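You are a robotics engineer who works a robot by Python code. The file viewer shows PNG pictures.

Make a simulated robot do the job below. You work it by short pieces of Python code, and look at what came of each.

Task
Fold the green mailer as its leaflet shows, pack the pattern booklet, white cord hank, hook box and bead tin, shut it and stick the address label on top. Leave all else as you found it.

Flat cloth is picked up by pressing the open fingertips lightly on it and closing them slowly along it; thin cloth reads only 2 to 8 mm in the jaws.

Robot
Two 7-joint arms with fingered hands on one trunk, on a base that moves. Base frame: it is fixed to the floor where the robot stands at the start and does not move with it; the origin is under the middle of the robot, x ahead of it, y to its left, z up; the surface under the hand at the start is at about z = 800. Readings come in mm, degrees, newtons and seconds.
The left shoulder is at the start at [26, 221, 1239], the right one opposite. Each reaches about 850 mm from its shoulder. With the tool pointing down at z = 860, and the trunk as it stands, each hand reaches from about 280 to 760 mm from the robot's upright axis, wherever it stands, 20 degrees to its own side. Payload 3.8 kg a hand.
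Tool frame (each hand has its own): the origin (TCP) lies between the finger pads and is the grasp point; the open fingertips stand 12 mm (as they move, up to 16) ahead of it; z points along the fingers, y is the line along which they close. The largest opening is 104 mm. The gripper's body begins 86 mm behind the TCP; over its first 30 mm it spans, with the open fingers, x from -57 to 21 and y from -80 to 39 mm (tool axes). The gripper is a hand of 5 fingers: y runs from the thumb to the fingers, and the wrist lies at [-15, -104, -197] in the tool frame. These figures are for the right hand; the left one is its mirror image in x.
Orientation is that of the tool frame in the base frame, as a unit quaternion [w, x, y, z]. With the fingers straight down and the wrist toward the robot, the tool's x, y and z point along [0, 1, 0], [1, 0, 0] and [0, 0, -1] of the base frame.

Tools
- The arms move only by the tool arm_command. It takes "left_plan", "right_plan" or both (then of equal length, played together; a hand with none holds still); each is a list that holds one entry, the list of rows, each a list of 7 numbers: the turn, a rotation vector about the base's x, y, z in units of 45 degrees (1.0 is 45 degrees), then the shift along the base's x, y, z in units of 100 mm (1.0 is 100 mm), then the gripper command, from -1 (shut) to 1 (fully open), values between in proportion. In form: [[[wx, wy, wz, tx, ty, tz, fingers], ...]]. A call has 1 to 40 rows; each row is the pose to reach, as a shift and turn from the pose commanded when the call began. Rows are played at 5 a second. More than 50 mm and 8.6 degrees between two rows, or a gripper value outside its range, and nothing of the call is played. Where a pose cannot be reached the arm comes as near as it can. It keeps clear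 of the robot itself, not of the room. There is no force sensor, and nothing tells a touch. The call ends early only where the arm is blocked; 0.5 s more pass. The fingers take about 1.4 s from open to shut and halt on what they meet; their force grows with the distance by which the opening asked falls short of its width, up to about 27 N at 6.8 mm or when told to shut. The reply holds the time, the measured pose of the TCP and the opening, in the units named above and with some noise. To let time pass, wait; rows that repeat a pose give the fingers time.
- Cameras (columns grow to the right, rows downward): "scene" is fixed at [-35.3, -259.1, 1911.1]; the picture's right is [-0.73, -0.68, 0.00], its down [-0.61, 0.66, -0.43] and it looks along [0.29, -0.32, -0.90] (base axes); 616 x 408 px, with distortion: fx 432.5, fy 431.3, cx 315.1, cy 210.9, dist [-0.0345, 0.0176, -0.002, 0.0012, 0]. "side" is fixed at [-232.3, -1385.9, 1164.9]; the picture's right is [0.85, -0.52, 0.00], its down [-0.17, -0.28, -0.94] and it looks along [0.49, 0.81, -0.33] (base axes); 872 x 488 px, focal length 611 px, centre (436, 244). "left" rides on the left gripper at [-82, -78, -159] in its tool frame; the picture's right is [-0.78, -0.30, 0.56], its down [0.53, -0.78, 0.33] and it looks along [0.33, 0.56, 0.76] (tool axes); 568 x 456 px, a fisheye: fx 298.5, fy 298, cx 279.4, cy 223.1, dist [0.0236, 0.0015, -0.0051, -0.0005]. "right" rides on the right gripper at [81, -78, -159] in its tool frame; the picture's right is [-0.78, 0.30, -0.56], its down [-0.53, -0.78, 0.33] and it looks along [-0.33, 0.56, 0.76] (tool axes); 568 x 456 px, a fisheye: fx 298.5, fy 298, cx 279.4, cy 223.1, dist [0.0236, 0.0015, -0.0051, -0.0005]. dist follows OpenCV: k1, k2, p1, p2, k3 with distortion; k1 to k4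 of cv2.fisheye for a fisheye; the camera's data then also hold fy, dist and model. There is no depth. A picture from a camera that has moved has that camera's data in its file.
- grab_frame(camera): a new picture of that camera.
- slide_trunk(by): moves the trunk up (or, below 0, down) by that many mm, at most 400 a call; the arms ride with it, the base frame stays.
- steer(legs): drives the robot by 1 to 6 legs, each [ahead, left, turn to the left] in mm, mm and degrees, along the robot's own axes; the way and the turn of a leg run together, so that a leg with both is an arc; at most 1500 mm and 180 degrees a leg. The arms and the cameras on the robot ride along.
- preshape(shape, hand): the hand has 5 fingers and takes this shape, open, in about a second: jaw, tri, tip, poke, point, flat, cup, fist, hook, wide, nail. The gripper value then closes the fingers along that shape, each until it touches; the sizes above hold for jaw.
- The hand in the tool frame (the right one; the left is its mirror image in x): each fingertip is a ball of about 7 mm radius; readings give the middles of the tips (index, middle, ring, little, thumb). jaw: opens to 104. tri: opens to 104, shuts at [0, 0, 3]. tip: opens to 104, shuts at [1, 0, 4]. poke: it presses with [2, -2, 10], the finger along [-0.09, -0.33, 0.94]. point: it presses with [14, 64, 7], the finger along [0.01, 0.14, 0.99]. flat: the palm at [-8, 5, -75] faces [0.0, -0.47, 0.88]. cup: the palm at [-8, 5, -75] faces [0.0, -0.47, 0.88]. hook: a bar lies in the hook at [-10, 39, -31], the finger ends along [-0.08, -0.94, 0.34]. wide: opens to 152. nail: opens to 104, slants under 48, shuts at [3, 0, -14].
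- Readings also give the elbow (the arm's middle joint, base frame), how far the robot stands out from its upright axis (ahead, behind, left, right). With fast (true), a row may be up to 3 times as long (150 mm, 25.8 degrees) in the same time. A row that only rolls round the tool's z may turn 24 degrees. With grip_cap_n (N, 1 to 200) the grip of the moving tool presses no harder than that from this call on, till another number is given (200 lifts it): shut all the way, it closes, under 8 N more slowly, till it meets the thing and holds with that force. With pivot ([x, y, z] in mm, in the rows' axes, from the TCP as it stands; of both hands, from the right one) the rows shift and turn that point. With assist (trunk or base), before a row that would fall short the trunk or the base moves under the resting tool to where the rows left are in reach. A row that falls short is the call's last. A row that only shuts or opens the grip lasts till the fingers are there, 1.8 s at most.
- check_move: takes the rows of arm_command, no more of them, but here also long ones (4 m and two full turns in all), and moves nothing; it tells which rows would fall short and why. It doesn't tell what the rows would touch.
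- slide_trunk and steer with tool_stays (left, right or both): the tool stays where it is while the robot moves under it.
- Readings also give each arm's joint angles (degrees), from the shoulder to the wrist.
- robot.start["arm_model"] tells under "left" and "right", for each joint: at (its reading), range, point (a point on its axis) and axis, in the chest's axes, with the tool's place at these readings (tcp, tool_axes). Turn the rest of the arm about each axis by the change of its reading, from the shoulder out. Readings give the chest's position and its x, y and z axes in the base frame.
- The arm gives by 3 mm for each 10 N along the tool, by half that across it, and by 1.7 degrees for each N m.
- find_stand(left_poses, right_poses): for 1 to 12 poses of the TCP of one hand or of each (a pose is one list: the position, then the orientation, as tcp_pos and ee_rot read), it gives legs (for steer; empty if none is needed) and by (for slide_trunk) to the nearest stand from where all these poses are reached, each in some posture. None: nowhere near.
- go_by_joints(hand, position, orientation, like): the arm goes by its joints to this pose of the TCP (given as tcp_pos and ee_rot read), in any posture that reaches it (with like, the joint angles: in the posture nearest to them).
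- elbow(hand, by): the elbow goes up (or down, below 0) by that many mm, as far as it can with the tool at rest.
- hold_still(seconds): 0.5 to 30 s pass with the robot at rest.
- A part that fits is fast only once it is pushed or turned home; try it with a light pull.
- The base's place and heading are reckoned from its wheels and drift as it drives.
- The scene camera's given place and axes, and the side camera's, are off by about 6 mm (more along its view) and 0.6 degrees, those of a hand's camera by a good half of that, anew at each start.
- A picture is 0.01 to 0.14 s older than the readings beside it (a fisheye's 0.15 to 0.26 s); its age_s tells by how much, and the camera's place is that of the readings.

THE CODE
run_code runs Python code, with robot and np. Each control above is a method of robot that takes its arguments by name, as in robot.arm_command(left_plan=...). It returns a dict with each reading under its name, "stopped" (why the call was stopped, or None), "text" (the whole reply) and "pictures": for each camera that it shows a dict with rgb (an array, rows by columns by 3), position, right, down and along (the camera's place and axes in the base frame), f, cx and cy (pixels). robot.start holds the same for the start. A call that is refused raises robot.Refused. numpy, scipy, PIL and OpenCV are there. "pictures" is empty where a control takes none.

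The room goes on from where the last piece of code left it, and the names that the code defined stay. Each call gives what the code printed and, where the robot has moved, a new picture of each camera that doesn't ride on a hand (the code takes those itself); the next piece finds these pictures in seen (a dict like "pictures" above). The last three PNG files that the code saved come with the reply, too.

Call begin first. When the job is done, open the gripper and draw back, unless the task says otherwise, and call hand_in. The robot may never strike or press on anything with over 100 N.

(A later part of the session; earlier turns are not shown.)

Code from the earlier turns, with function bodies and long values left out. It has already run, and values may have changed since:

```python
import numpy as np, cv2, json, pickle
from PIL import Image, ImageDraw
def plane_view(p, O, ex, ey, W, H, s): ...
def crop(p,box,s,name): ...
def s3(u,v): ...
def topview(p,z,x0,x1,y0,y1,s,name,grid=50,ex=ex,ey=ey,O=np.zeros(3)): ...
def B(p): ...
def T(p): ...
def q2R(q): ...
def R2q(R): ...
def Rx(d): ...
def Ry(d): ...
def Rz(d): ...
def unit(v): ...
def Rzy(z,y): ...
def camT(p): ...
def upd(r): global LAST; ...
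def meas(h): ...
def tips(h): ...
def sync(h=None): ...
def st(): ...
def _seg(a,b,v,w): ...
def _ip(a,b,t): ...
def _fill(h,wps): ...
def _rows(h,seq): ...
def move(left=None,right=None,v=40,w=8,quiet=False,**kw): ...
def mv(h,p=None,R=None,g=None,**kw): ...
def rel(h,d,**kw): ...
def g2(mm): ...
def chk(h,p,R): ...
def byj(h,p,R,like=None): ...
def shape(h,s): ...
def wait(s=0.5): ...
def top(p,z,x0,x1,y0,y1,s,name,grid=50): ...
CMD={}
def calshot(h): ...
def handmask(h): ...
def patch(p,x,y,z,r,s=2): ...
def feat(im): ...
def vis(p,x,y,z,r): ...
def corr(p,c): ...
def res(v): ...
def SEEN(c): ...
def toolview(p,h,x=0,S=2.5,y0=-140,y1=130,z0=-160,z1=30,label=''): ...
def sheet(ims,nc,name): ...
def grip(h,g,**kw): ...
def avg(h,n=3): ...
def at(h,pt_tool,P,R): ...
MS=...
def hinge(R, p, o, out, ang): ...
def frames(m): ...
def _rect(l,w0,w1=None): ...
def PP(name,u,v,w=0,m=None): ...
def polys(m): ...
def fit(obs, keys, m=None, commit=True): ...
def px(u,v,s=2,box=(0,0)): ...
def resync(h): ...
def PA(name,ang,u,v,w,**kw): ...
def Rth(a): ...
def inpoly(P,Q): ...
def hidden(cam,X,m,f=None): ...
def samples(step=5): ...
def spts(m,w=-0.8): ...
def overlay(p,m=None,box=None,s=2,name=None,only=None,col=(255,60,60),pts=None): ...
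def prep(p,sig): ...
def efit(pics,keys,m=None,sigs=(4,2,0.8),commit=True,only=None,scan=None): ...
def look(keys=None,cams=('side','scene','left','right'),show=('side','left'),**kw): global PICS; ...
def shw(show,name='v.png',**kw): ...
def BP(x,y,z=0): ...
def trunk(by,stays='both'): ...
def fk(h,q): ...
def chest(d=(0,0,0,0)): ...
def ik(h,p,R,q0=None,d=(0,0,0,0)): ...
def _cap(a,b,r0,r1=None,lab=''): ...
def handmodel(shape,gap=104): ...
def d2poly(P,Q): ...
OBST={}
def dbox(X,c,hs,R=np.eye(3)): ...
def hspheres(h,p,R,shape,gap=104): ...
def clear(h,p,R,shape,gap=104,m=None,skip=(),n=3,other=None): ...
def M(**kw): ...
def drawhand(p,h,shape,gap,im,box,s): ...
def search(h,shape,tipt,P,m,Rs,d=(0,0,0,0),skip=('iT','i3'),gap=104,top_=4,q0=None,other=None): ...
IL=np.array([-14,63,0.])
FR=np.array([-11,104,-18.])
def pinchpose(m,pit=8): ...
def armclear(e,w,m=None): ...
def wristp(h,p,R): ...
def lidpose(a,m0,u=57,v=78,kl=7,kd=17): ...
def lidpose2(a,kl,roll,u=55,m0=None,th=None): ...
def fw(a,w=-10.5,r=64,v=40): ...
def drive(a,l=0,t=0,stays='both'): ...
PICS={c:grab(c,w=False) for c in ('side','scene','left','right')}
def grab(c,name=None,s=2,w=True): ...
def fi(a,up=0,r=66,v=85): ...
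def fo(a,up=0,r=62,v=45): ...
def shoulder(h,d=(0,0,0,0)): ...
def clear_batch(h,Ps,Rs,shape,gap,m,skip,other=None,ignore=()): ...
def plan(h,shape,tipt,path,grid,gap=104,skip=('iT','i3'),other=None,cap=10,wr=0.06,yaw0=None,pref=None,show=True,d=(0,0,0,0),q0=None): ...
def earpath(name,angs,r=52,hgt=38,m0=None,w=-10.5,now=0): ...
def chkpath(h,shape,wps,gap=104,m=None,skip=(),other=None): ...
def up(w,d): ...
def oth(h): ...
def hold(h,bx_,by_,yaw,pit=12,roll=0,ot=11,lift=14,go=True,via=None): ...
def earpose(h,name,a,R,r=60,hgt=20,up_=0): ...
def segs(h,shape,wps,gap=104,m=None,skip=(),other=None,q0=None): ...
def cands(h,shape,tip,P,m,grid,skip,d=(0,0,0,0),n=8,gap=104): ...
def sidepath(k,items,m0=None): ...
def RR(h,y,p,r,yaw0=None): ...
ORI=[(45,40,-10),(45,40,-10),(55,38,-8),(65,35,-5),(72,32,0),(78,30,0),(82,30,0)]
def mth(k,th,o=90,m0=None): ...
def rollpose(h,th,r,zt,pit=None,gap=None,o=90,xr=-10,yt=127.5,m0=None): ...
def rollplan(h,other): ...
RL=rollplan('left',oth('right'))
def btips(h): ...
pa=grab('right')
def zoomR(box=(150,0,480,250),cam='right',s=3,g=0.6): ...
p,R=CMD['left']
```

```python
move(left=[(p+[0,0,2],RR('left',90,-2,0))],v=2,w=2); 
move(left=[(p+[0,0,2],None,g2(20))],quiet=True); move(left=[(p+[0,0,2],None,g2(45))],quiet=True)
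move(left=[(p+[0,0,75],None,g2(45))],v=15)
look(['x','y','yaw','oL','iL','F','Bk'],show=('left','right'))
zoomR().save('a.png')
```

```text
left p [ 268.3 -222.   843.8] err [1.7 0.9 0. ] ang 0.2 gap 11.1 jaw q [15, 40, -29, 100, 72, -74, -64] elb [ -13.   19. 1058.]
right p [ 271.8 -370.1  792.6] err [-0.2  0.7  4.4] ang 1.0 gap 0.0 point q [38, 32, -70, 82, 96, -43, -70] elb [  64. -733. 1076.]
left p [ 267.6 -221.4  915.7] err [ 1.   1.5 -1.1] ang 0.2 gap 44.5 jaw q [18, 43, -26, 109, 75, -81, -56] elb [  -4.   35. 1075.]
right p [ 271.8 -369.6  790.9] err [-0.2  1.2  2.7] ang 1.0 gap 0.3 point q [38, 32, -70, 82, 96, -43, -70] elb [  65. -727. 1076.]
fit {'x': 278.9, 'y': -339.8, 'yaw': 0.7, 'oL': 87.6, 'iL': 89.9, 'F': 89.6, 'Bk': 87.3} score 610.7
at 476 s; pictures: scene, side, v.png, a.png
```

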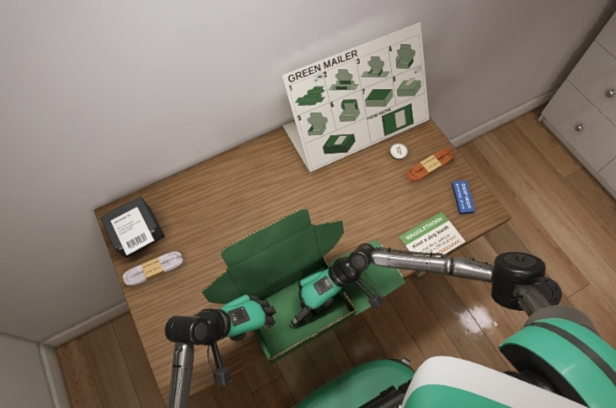

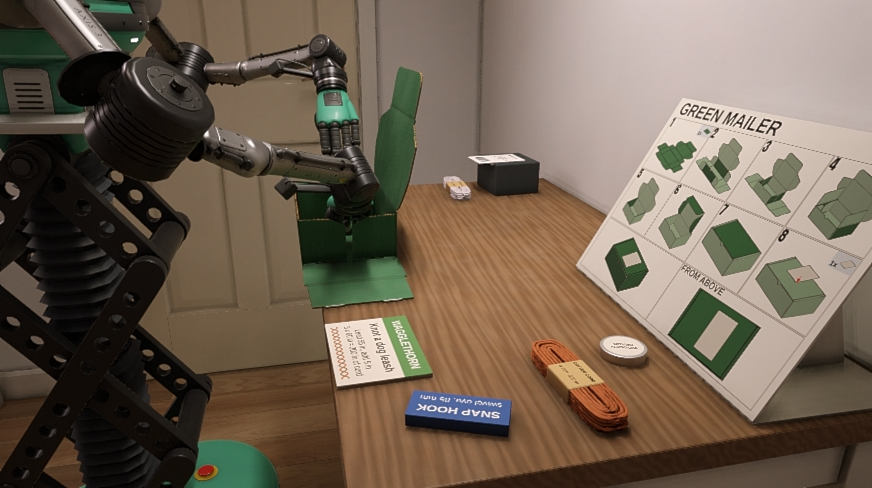

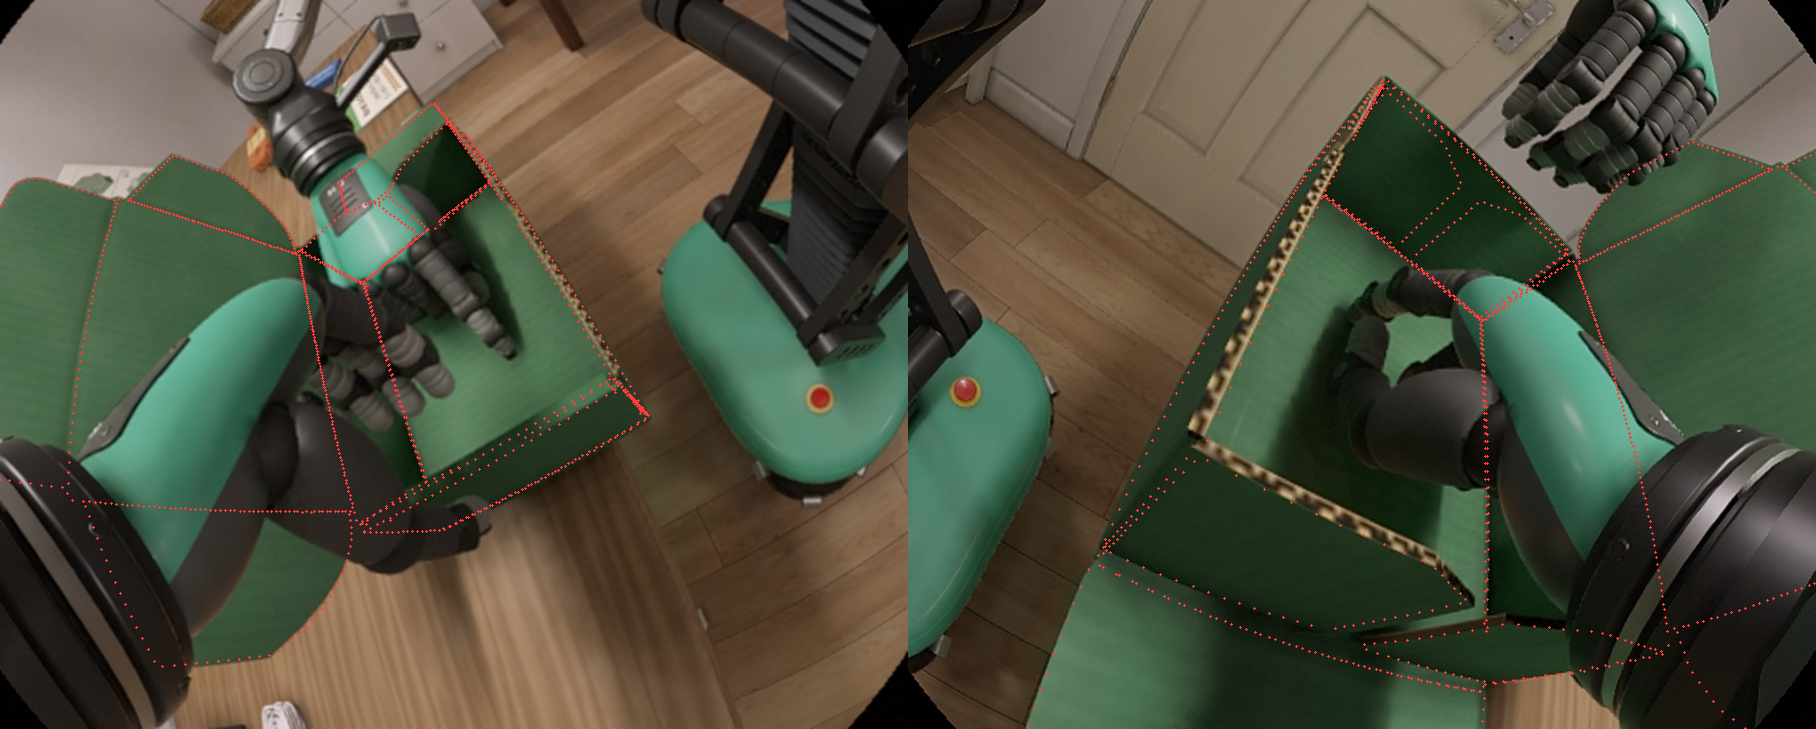

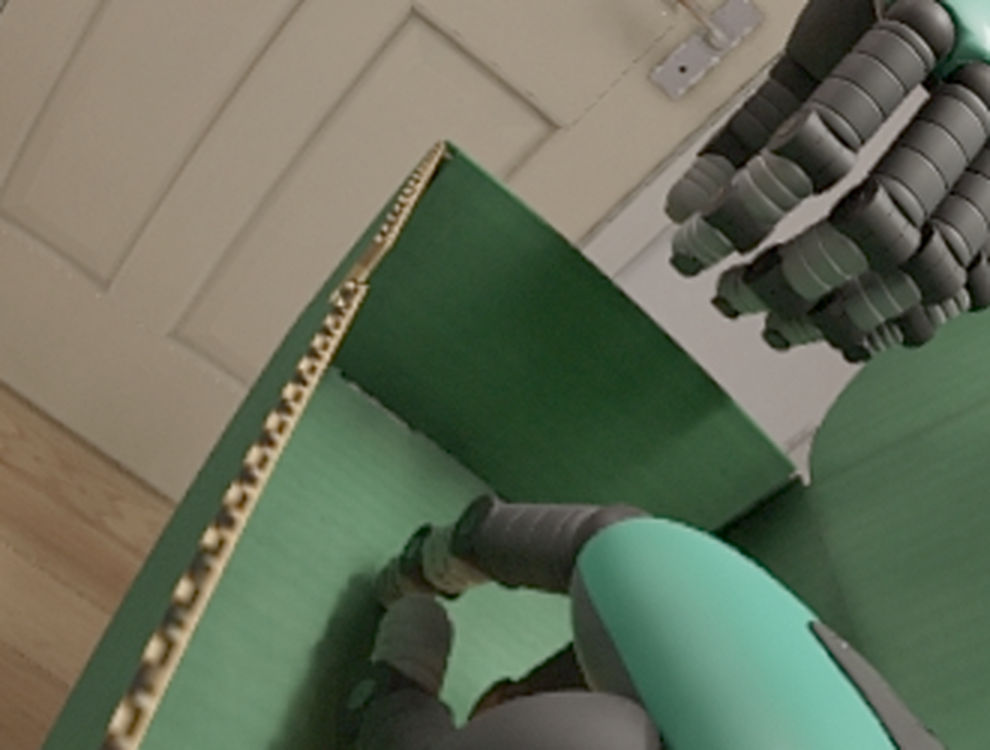

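```python
MS.update(oL=90,sL=90,iL=90,eFL=90,eBL=90)
OBST['booklet']=(np.array([280,-751,802.]),np.array([53,75,2.]),np.eye(3))
RPl=RR('left',97,0,10,0)
P0=PP('base',-56,-45,12)
r1=[up(CMD['right'],[0,0,25]),up(CMD['right'],[0,-20,120]),(np.array([215,-640,900.]),RR('right',60,25,0))]
l1=[up(CMD['left'],[-10,0,30])]
segs('right','point',r1,other=oth('right')); segs('left','jaw',l1,gap=45)
l2=[(at('left',IL,P0+[0,30,110],RPl),RPl),(at('left',IL,P0,RPl),RPl)]
segs('left','point',l1+l2,other=('right',*r1[-1],'point',104))
```

```text
[272, -371, 813] (-0.7, 'base', 'iT') [40, 34, -70, 86, 94, -44, -65] e0 (55.4, 'dR')
  [272, -391, 908] (25.5, 'base', 'iT') [45, 43, -67, 101, 94, -50, -53] e0 (93.9, 'dR')
  [215, -640, 900] (39.9, 'eFR', 'iT') [-33, 49, 14, 111, 111, -53, -81] e0 (216.1, 'booklet')
  [257, -223, 947] (36.4, 'iL', 'mT') [18, 45, -24, 114, 77, -83, -52] e0 (152.6, 'tuck')
  [257, -223, 947] (56.6, 'F', 'iT') [18, 45, -24, 114, 77, -83, -52] e0 (152.6, 'tuck')
  [245, -295, 923] (41.8, 'F', 'iT') [26, 32, -35, 103, 77, -90, -52] e0 (77.3, 'tuck')
  [245, -325, 813] (5.0, 'base', 'iT') [24, 25, -41, 87, 70, -79, -62] e0 (45.3, 'dL')
at 476 s; pictures: none, as the robot has not moved
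```

```python
ok=move(right=r1,left=l1,v=30,quiet=True)
shape('left','point'); shape('right','flat')
ok=ok and move(left=l2,v=25,quiet=True)
P1=PP('base',-67.5-8,-45,12)
ok=ok and move(left=[(at('left',IL,P1,RPl),RPl),(at('left',IL,P1+[12,0,5],RPl),RPl)],v=8); MS['x']-=5; MS['yaw']-=1.5
look(['x','y','yaw','F','Bk'],show=('side','scene','left','right'))
```

```text
left p [ 238.7 -325.2  816.6] err [ 1.4 -0.3 -1.3] ang 0.1 gap 0.0 point q [23, 26, -42, 89, 70, -79, -61] elb [  27.  -42. 1036.]
right p [ 215.9 -640.8  902.1] err [ 0.9 -0.8  2.1] ang 0.3 gap 96.1 flat q [-52, 83, 12, 112, 162, -31, -114] elb [-109. -886. 1241.]
fit {'x': 279.9, 'y': -340.5, 'yaw': 0.6, 'F': 87.5, 'Bk': 87.9} score 654.8
at 487 s; pictures: scene, side, v.png
```

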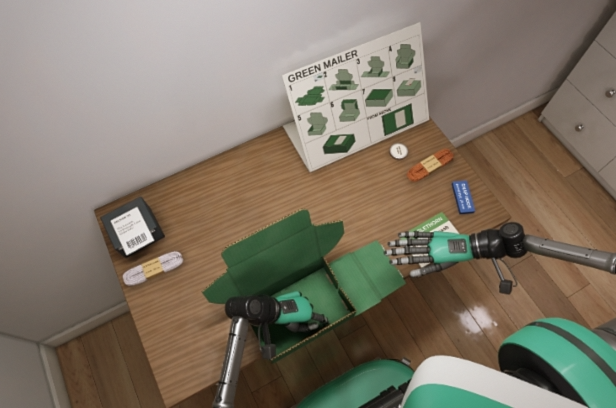

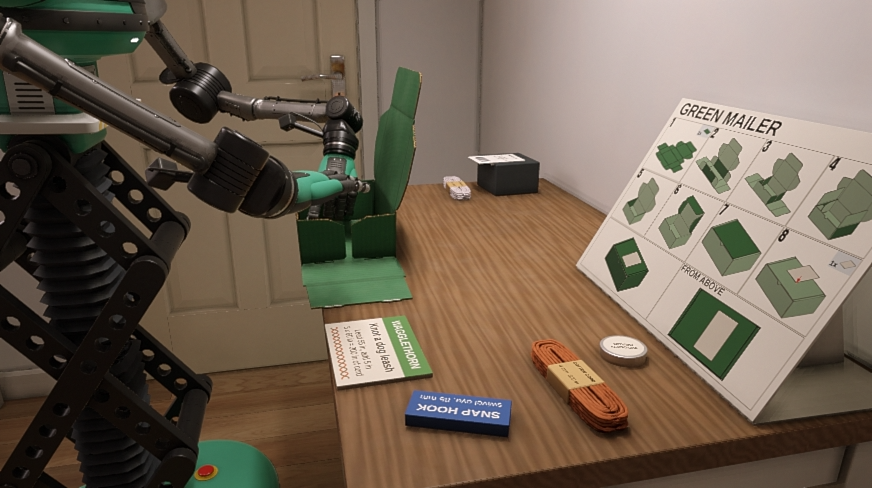

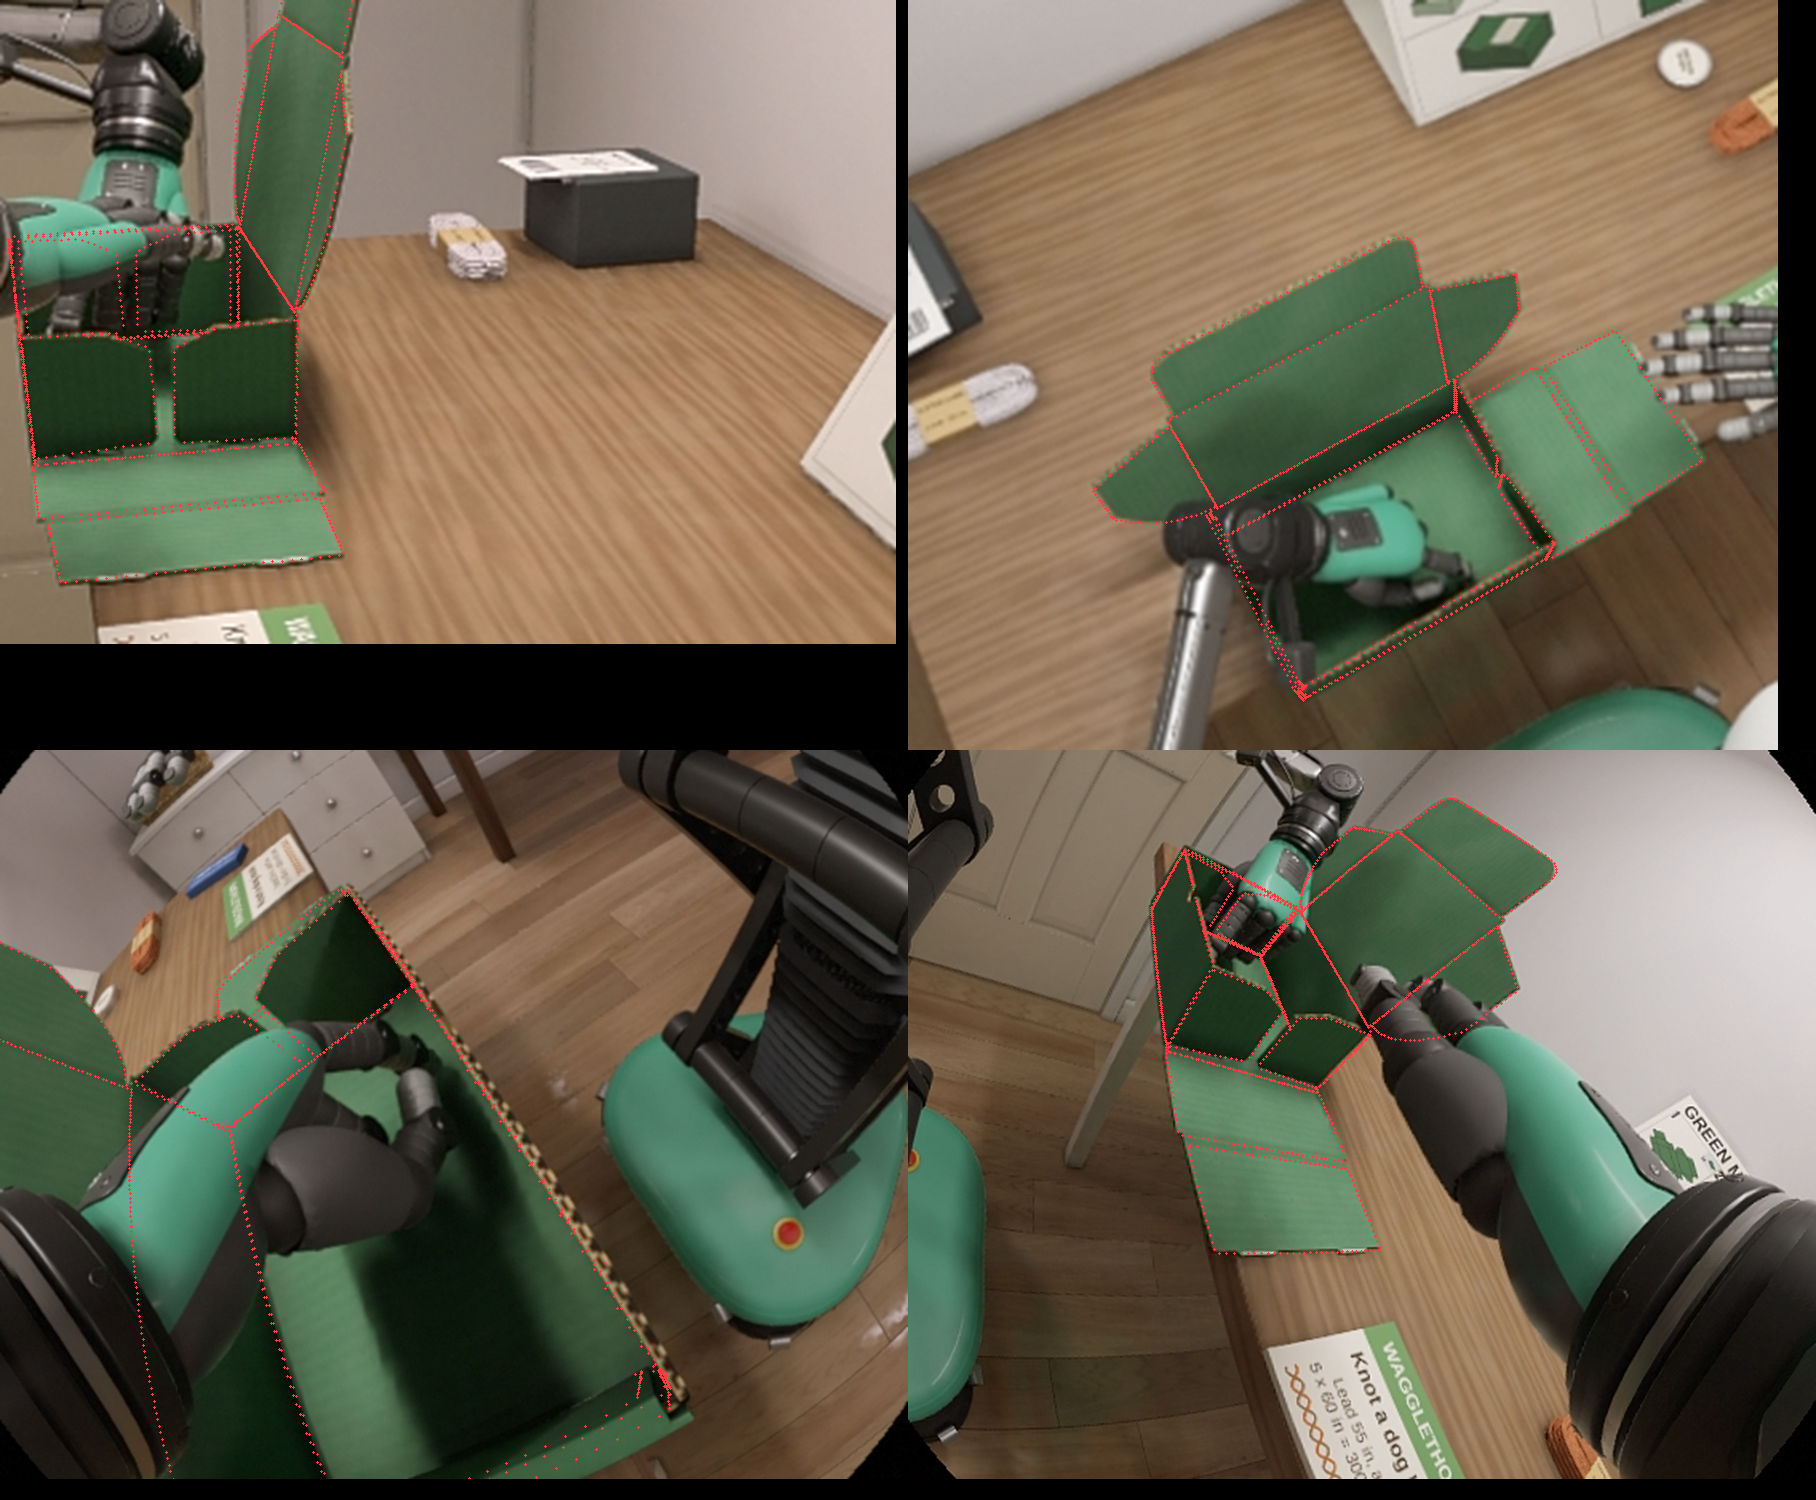

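```python
P1=PP('base',-67.5-10,-45,12)
move(left=[(at('left',IL,P1,RPl),RPl)],v=8,quiet=True); print(btips('left')[0])
move(left=[(at('left',IL,P1+[14,0,6],RPl),RPl)],v=8,quiet=True); MS['x']-=6; MS['yaw']-=1.5
look(['x','y','yaw','F','Bk'],show=('side','right'))
spR=sidepath('R',[(8,110,62),(16,110,58),(26,110,45),(40,108,25),(55,104,5),(70,100,-5),(88,96,-5)])
pSR=[(at('right',FR,P,RR('right',*o)),RR('right',*o)) for (P,m),o in zip(spR,ORI)]
q=[-25,25,20,80,115,-67,-122]
for w,(P,m) in zip(pSR,spR):
    q,e,_=ik('right',*w,q); print(P.round(),clear('right',*w,'flat',m=m,n=2),q.round(),round(e))
R0=pSR[0][1]; Ps=spR[0][0].copy(); Ps[2]=782
wS=(at('right',FR,Ps,R0),R0); wA=up(wS,[-45,-10,130]); wB=up(wS,[-40,-10,0])
segs('right','flat',[wA,wB,wS],q0=q)
```

```text
[-74.5 -43.9   9.3]
fit {'x': 274.1, 'y': -341.7, 'yaw': 0.7, 'F': 88.7, 'Bk': 87.3} score 656.0
[ 215. -570.  809.] [(-0.4, 'iR', 'm3'), (5.7, 'table', 'rT')] [ -31.   10.   15.   83.  119.  -57. -132.] 0
[ 219. -568.  824.] [(-0.0, 'iR', 'mT'), (10.1, 'sR', 'iT')] [ -33.   10.   15.   87.  118.  -55. -130.] 0
[ 232. -563.  842.] [(0.0, 'iR', 'mT'), (11.0, 'sR', 'iT')] [ -28.   20.   11.   88.  115.  -59. -120.] 0
[ 251. -548.  865.] [(0.0, 'iR', 'mT'), (12.5, 'sR', 'iT')] [ -20.   29.    6.   87.  111.  -64. -110.] 0
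[ 271. -526.  882.] [(-0.0, 'iR', 'mT'), (11.1, 'sR', 'mT')] [  -9.   34.   -1.   85.  107.  -71. -100.] 0
[ 281. -502.  893.] [(-0.0, 'iR', 'mT'), (7.6, 'sR', 'mT')] [ -2.  35.  -6.  84. 104. -74. -97.] 0
[ 281. -471.  897.] [(-0.0, 'iR', 'mT'), (4.4, 'sR', 'mT')] [  2.  33. -10.  84. 102. -75. -95.] 0
  [117, -623, 830] (99,) [-52, 16, 18, 110, 126, -49, -125] e0 (259.6, 'booklet')
  [122, -623, 700] (17.4, 'iR', 'rT') [-33, 12, 13, 76, 127, -60, -142] e0 (233.5, 'booklet')
  [162, -613, 700] (2.2, 'table', 'rT') [-28, 13, 11, 75, 125, -56, -139] e0 (193.6, 'booklet')
at 490 s; pictures: scene, side, v.png
```

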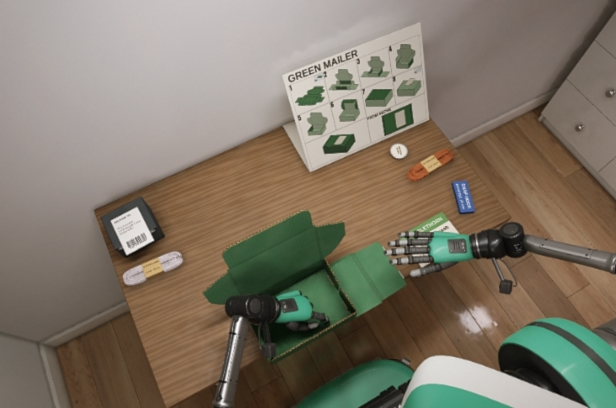

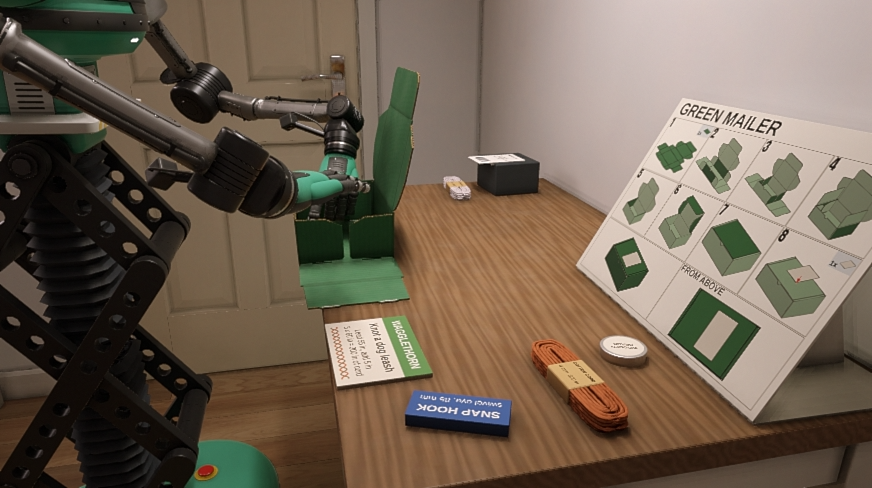

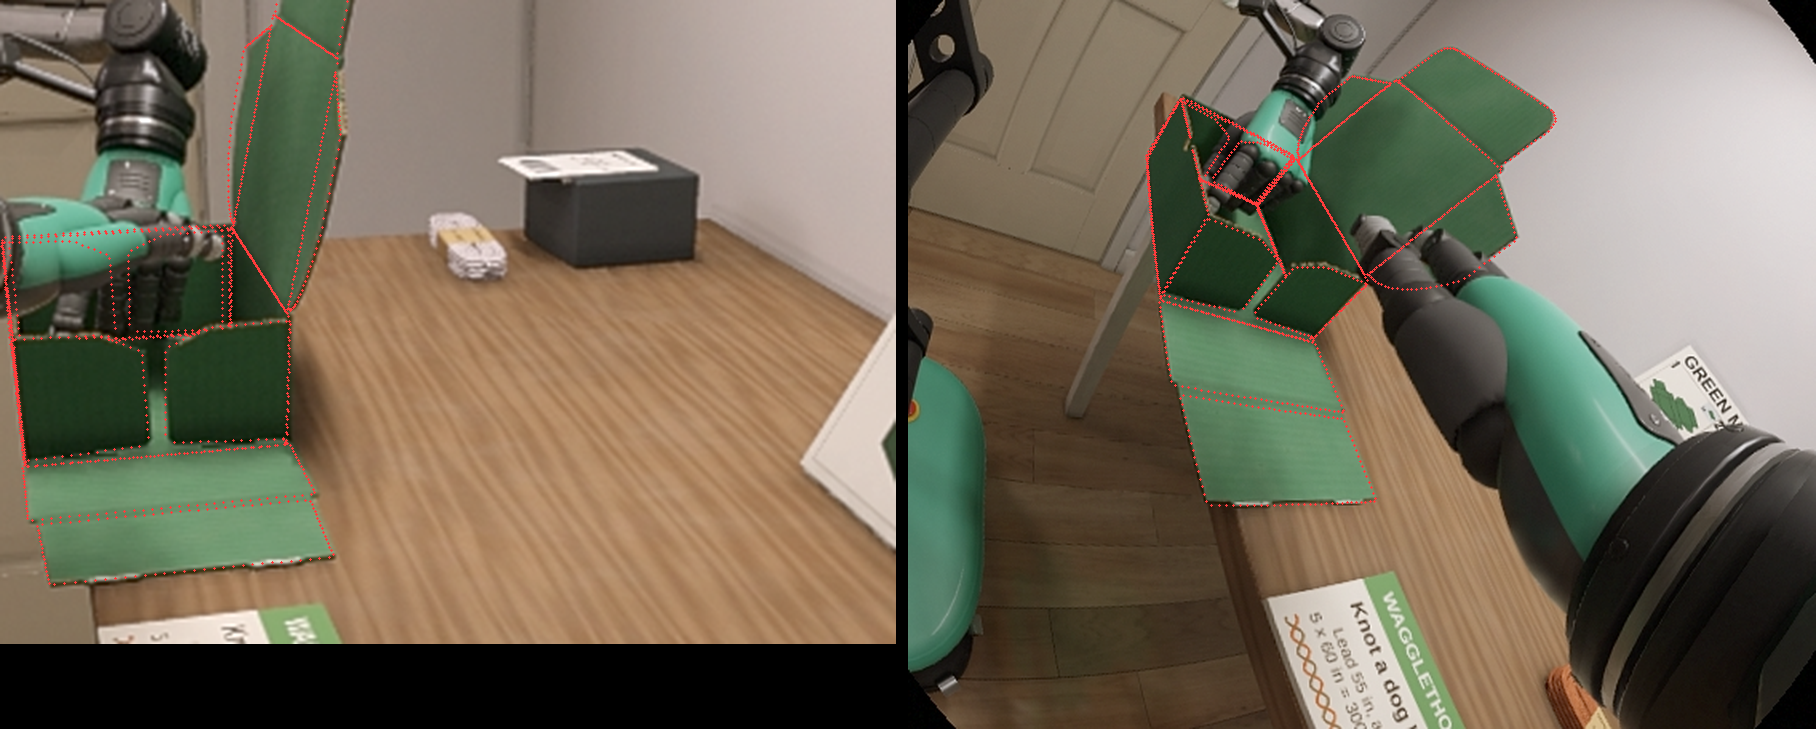

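```python
r=upd(robot.elbow(hand='right',by=-170)); print(r['stopped']); st()
wH=hold('left',-20,-30,-90,12,0,go=False)
segs('left','point',[up(CMD['left'],[10,0,10]),up(wH,[0,0,14])])
ok=move(left=[up(CMD['left'],[10,0,10]),up(wH,[0,0,14])],v=15,quiet=True)
ok=ok and move(left=[up(wH,[0,0,-9])],v=10,quiet=True)
ok=ok and move(right=[wA,wB],v=25)
print(tips('right').round())
```

```text
None
left p [ 240.9 -323.6  816.5] err [ 2.6  1.9 -2.4] ang 0.2 gap 0.0 point q [24, 26, -42, 89, 70, -79, -61] elb [  29.  -46. 1038.]
right p [ 214.6 -641.4  902.4] err [-0.4 -1.4  2.4] ang 0.4 gap 96.1 flat q [-28, 37, 18, 112, 100, -64, -78] elb [-187. -778. 1072.]
hold [(7.2, 'oL', 'flange'), (7.2, 'sL', 'flange'), (8.4, 'iL', 'flange')] [14, 28, -32, 88, 77, -65, -75] 0
  [248, -325, 829] (15.7, 'F', 'iT') [25, 26, -42, 89, 71, -80, -60] e0 (40.8, 'dL')
  [268, -310, 811] (14.0, 'base', 'iT') [14, 29, -32, 90, 77, -66, -73] e0 (57.4, 'dL')
left p [ 269.8 -309.9  793. ] err [2.  0.2 4.8] ang 0.4 gap 0.0 point q [14, 28, -33, 86, 78, -65, -77] elb [ -12.  -33. 1027.]
right p [ 120.9 -621.2  700.6] err [-1.5  1.9  0.5] ang 0.2 gap 96.1 flat q [-33, 11, 14, 76, 126, -60, -141] elb [-237. -659. 1029.]
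[[ 150. -567.  779.]
 [ 173. -578.  785.]
 [ 178. -601.  786.]
 [ 175. -633.  784.]
 [  99. -575.  768.]]
at 496 s; pictures: scene, side
```

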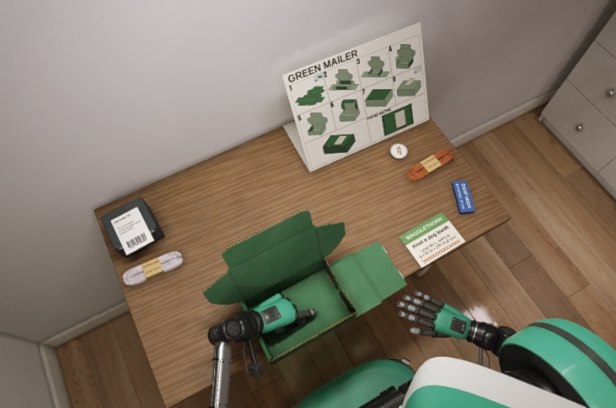

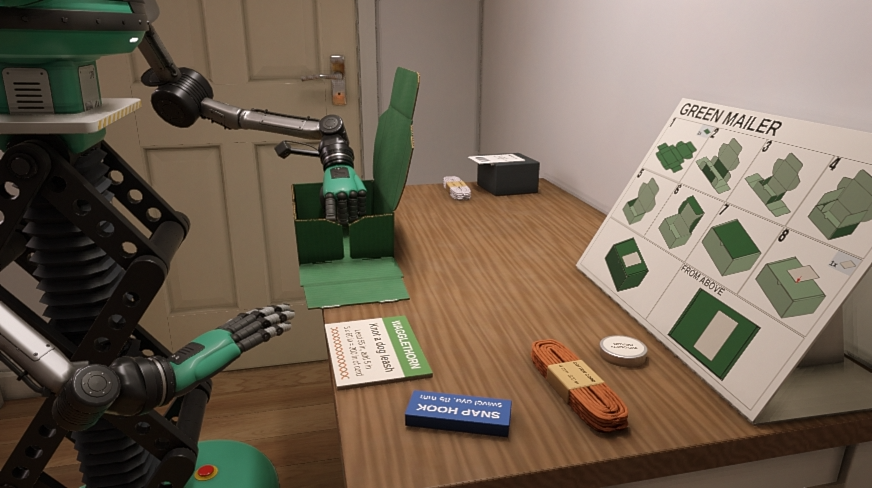

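```python
ok=move(right=[wS],v=12,quiet=True); print(tips('right').round()[1:3])
ok=ok and move(right=pSR[:3],v=10,w=4,quiet=True); MS['oR']=26
look(['x','y','yaw','oR'],show=('side',),scan={'oR':range(0,40,2)})
if ok and MS['oR']>18:
    move(right=pSR[3:],v=12,w=4); MS['oR']=88
    look(['x','y','yaw','oR','F','Bk'],show=('left','right'))
```

```text
[[ 212. -570.  786.]
 [ 217. -591.  786.]]
fit {'x': 272.9, 'y': -338.5, 'yaw': 0.3, 'oR': 28.4} score 578.7
left p [ 269.8 -310.4  792.9] err [ 2.1 -0.3  4.7] ang 0.5 gap 95.8 point q [14, 28, -33, 86, 78, -65, -76] elb [ -12.  -31. 1030.]
right p [ 259.4 -549.8  832.7] err [0.  0.6 2.9] ang 0.2 gap 0.0 flat q [2, 38, -15, 85, 107, -70, -96] elb [ -65. -770. 1047.]
fit {'x': 273.7, 'y': -338.8, 'yaw': 0.3, 'oR': 88.6, 'F': 88.9, 'Bk': 87.1} score 591.1
at 504 s; pictures: scene, side, v.png
```

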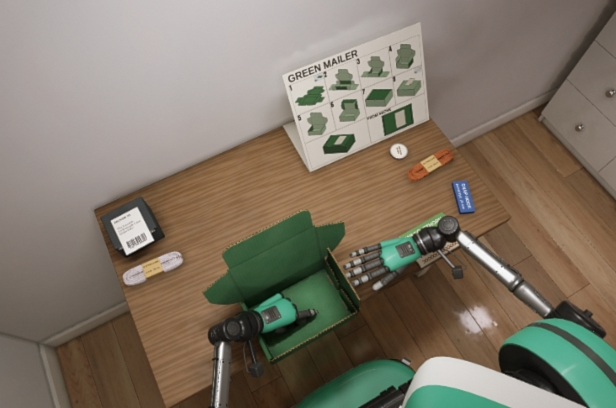

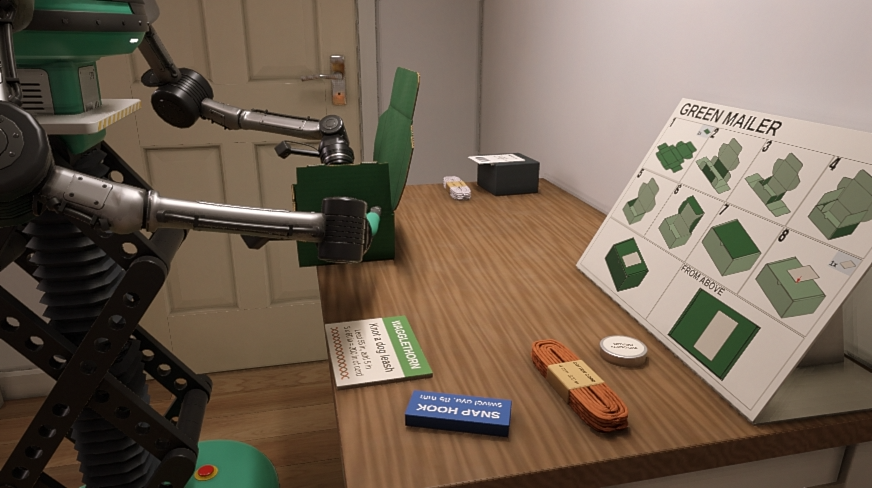

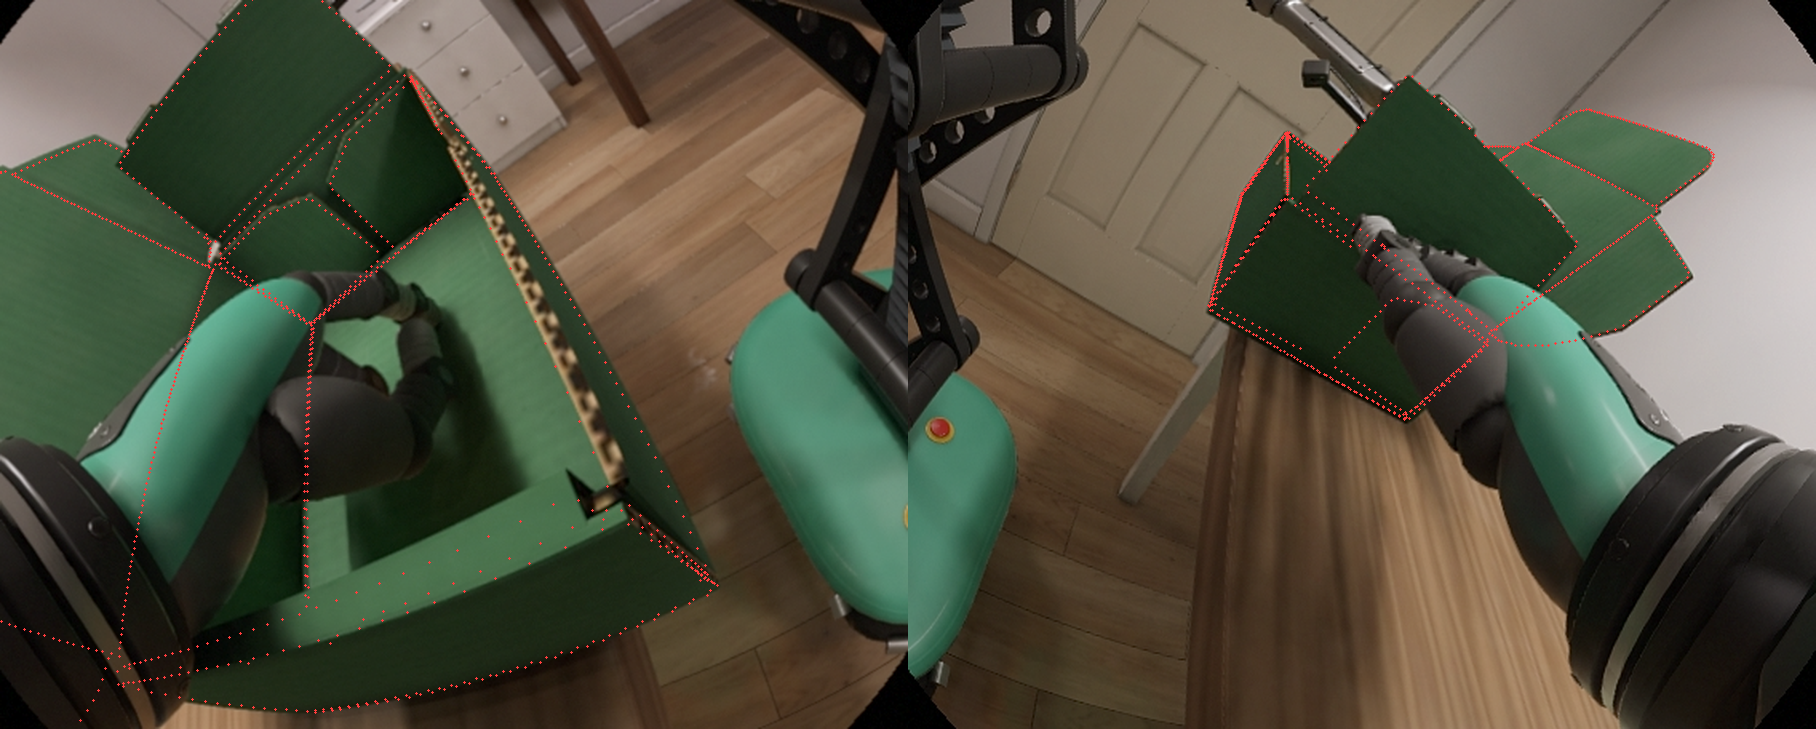

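```python
MS.update(oR=55,y=-339.5,x=273.7)
wps=[pSR[5],pSR[4],up(pSR[4],[0,-40,-10]),up(pSR[4],[0,-80,0]),(np.array([262,-665,875.]),RR('right',88,40,0))]
segs('right','flat',wps)
print(clear('right',*wps[-1],'jaw',104,n=3))
ok=move(right=wps,v=20,quiet=True); shape('right','jaw')
look(['x','y','yaw','oR','F','Bk','eFR','eBR'],show=('scene','right'),scan={'oR':range(40,70,2)})
A=[rollpose('right',0,20,0,45,60,o=46),rollpose('right',0,22,0,45,60,o=56),rollpose('right',0,38,0,45,70,o=72)]
RL=rollplan('right',oth('right'))
segs('right','jaw',[(A[0][0]+[0,-20,5],A[0][1]),A[0][:2]],gap=60)
```

```text
[254, -579, 825] (-10.1, 'iR', 'i1') [-1, 39, -12, 84, 110, -70, -98] e0 (109.7, 'booklet')
  [237, -598, 812] (-8.8, 'iR', 'm3') [-9, 38, -6, 84, 113, -67, -102] e0 (94.0, 'booklet')
  [237, -638, 802] (9.5, 'iR', 'mT') [-6, 39, -5, 77, 115, -72, -106] e0 (84.4, 'booklet')
  [237, -678, 812] (45.7, 'iR', 'mT') [-5, 42, -2, 72, 117, -77, -108] e0 (98.7, 'table')
  [262, -665, 875] (40.1, 'iR', 'mT') [13, 41, -9, 62, 118, -97, -108] e0 (114.5, 'hookbox')
[(24.0, 'booklet', 'tT'), (28.0, 'table', 'tT'), (63.0, 'iR', 'mT')]
fit {'x': 273.4, 'y': -338.8, 'yaw': 0.3, 'oR': 53.4, 'F': 89.1, 'Bk': 87.1, 'eFR': 89.2, 'eBR': 86.4} score 514.6
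0.0 [265, -596, 873] pit45 gap80 [(-6.8, 'iR', 'm2'), (30.7, 'table', 'tT')] [12, 36, -12, 65, 119, -94, -107] e0
0.0 [265, -552, 904] pit45 gap80 [(1.5, 'iR', 'm3'), (49.1, 'dR', 'lT')] [9, 35, -11, 78, 119, -87, -99] e0
0.0 [264, -504, 915] pit45 gap80 [(4.7, 'iR', 'm3'), (48.6, 'dR', 'l1')] [8, 33, -14, 85, 116, -81, -95] e0
25.0 [264, -478, 913] pit45 gap80 [(7.7, 'iR', 'm3'), (48.1, 'oR', 't3')] [8, 31, -16, 86, 114, -79, -94] e0
50.0 [264, -457, 903] pit42 gap80 [(9.1, 'iR', 'm3'), (28.2, 'oR', 't3')] [9, 30, -18, 88, 110, -75, -92] e0
70.0 [264, -441, 886] pit46 gap75 [(8.6, 'oR', 't3'), (9.5, 'iR', 'm3')] [9, 26, -19, 82, 112, -77, -97] e0
90.0 [264, -436, 878] pit33 gap69 [(6.7, 'oR', 't3'), (9.0, 'eFR', 't3')] [10, 29, -23, 90, 101, -71, -86] e0
110.0 [264, -434, 870] pit20 gap60 [(4.3, 'oR', 't3'), (6.6, 'eFR', 't3')] [13, 32, -29, 96, 87, -68, -74] e0
130.0 [264, -436, 859] pit8 gap49 [(2.1, 'oR', 't3'), (4.2, 'sR', 't2')] [17, 32, -34, 99, 74, -70, -63] e0
150.0 [264, -441, 850] pit0 gap35 [(0.8, 'oR', 't3'), (2.5, 'sR', 't2')] [20, 31, -38, 99, 66, -73, -57] e0
165.0 [264, -447, 845] pit-1 gap22 [(0.9, 'oR', 't3'), (3.2, 'eFR', 't3')] [20, 31, -38, 99, 65, -73, -57] e0
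180.0 [264, -453, 842] pit-1 gap10 [(1.4, 'oR', 't3'), (2.6, 'iR', 'i3')] [20, 32, -38, 99, 66, -73, -57] e0
  [265, -589, 857] (19.0, 'iR', 'm2') [13, 34, -13, 62, 118, -94, -109] e0 (89.0, 'booklet')
  [265, -569, 852] (5.1, 'iR', 'm1') [13, 32, -14, 64, 117, -91, -108] e0 (84.0, 'booklet')
at 511 s; pictures: scene, side, v.png
```

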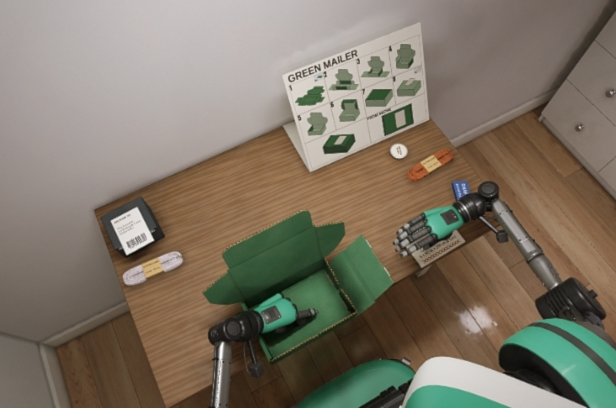

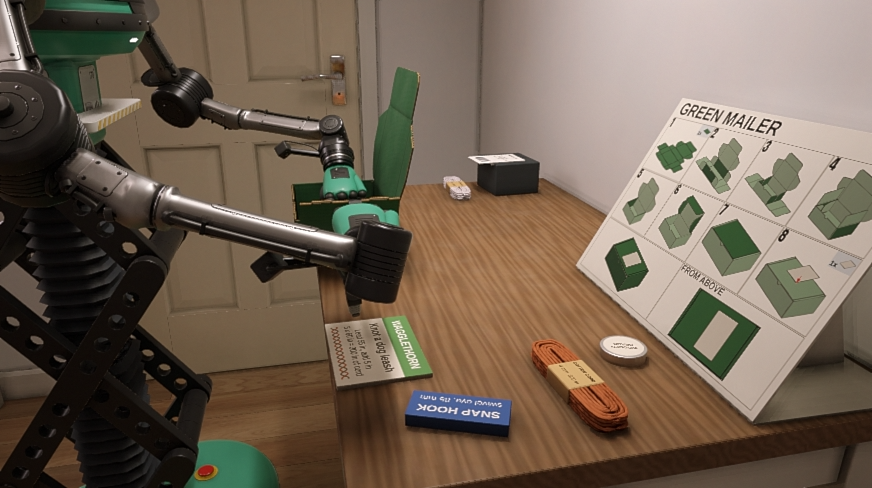

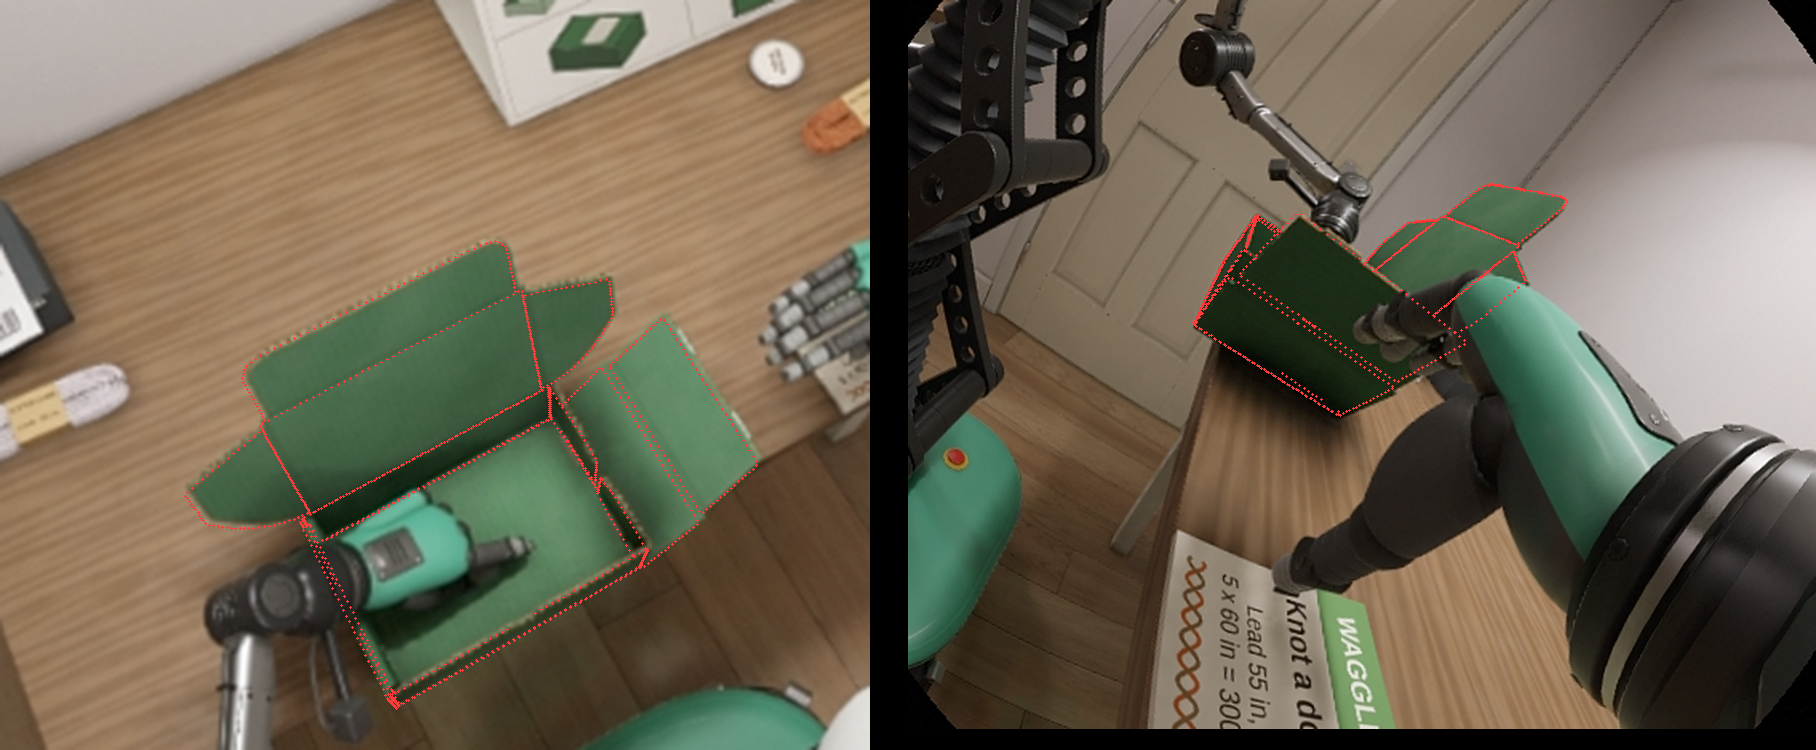

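```python
ok=move(right=[(A[0][0]+[0,-20,5],A[0][1],g2(60))],v=20,quiet=True,grip_cap_n=200)
ok=ok and move(right=[A[0][:3],A[1][:3],A[2][:3]]+[x[:3] for x in RL[2:5]],v=10,w=4,quiet=True); MS.update(oR=90,sR=25,iR=25,eFR=90,eBR=90)
look(['x','y','yaw','iR','sR','F','Bk'],show=('left',)); im1=Image.open('v.png').copy()
if ok and 35<MS['iR']+MS['sR']<65 and MS['F']<91.5:
    move(right=[x[:3] for x in RL[5:9]],v=7,w=3); MS.update(oR=90,sR=65,iR=65); print(btips('right'))
    look(['x','y','yaw','oR','iR','sR','F','Bk'],show=('left',)); sheet([im1,Image.open('v.png').copy()],2,'v.png')
```

```text
fit {'x': 273.8, 'y': -339.7, 'yaw': 0.7, 'iR': 23.0, 'sR': 23.0, 'F': 89.2, 'Bk': 87.0} score 600.8
left p [ 270.  -311.5  793.2] err [ 2.3 -1.4  5. ] ang 0.7 gap 95.9 point q [14, 28, -33, 86, 78, -64, -77] elb [ -11.  -33. 1028.]
right p [ 264.1 -433.3  861.7] err [0.2 2.3 2.7] ang 0.5 gap 49.6 jaw q [19, 34, -38, 100, 76, -67, -62] elb [  -0. -747. 1048.]
[[ -16.7  -61.    59.5]
 [   0.   -60.8   61.7]
 [  15.9  -61.    62.1]
 [  30.8  -66.4   73.1]
 [ -11.2 -124.1   50.3]]
fit {'x': 273.7, 'y': -339.9, 'yaw': 0.6, 'oR': 89.3, 'iR': 62.1, 'sR': 63.2, 'F': 89.3, 'Bk': 87.1} score 571.8
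at 524 s; pictures: scene, side, v.png
```

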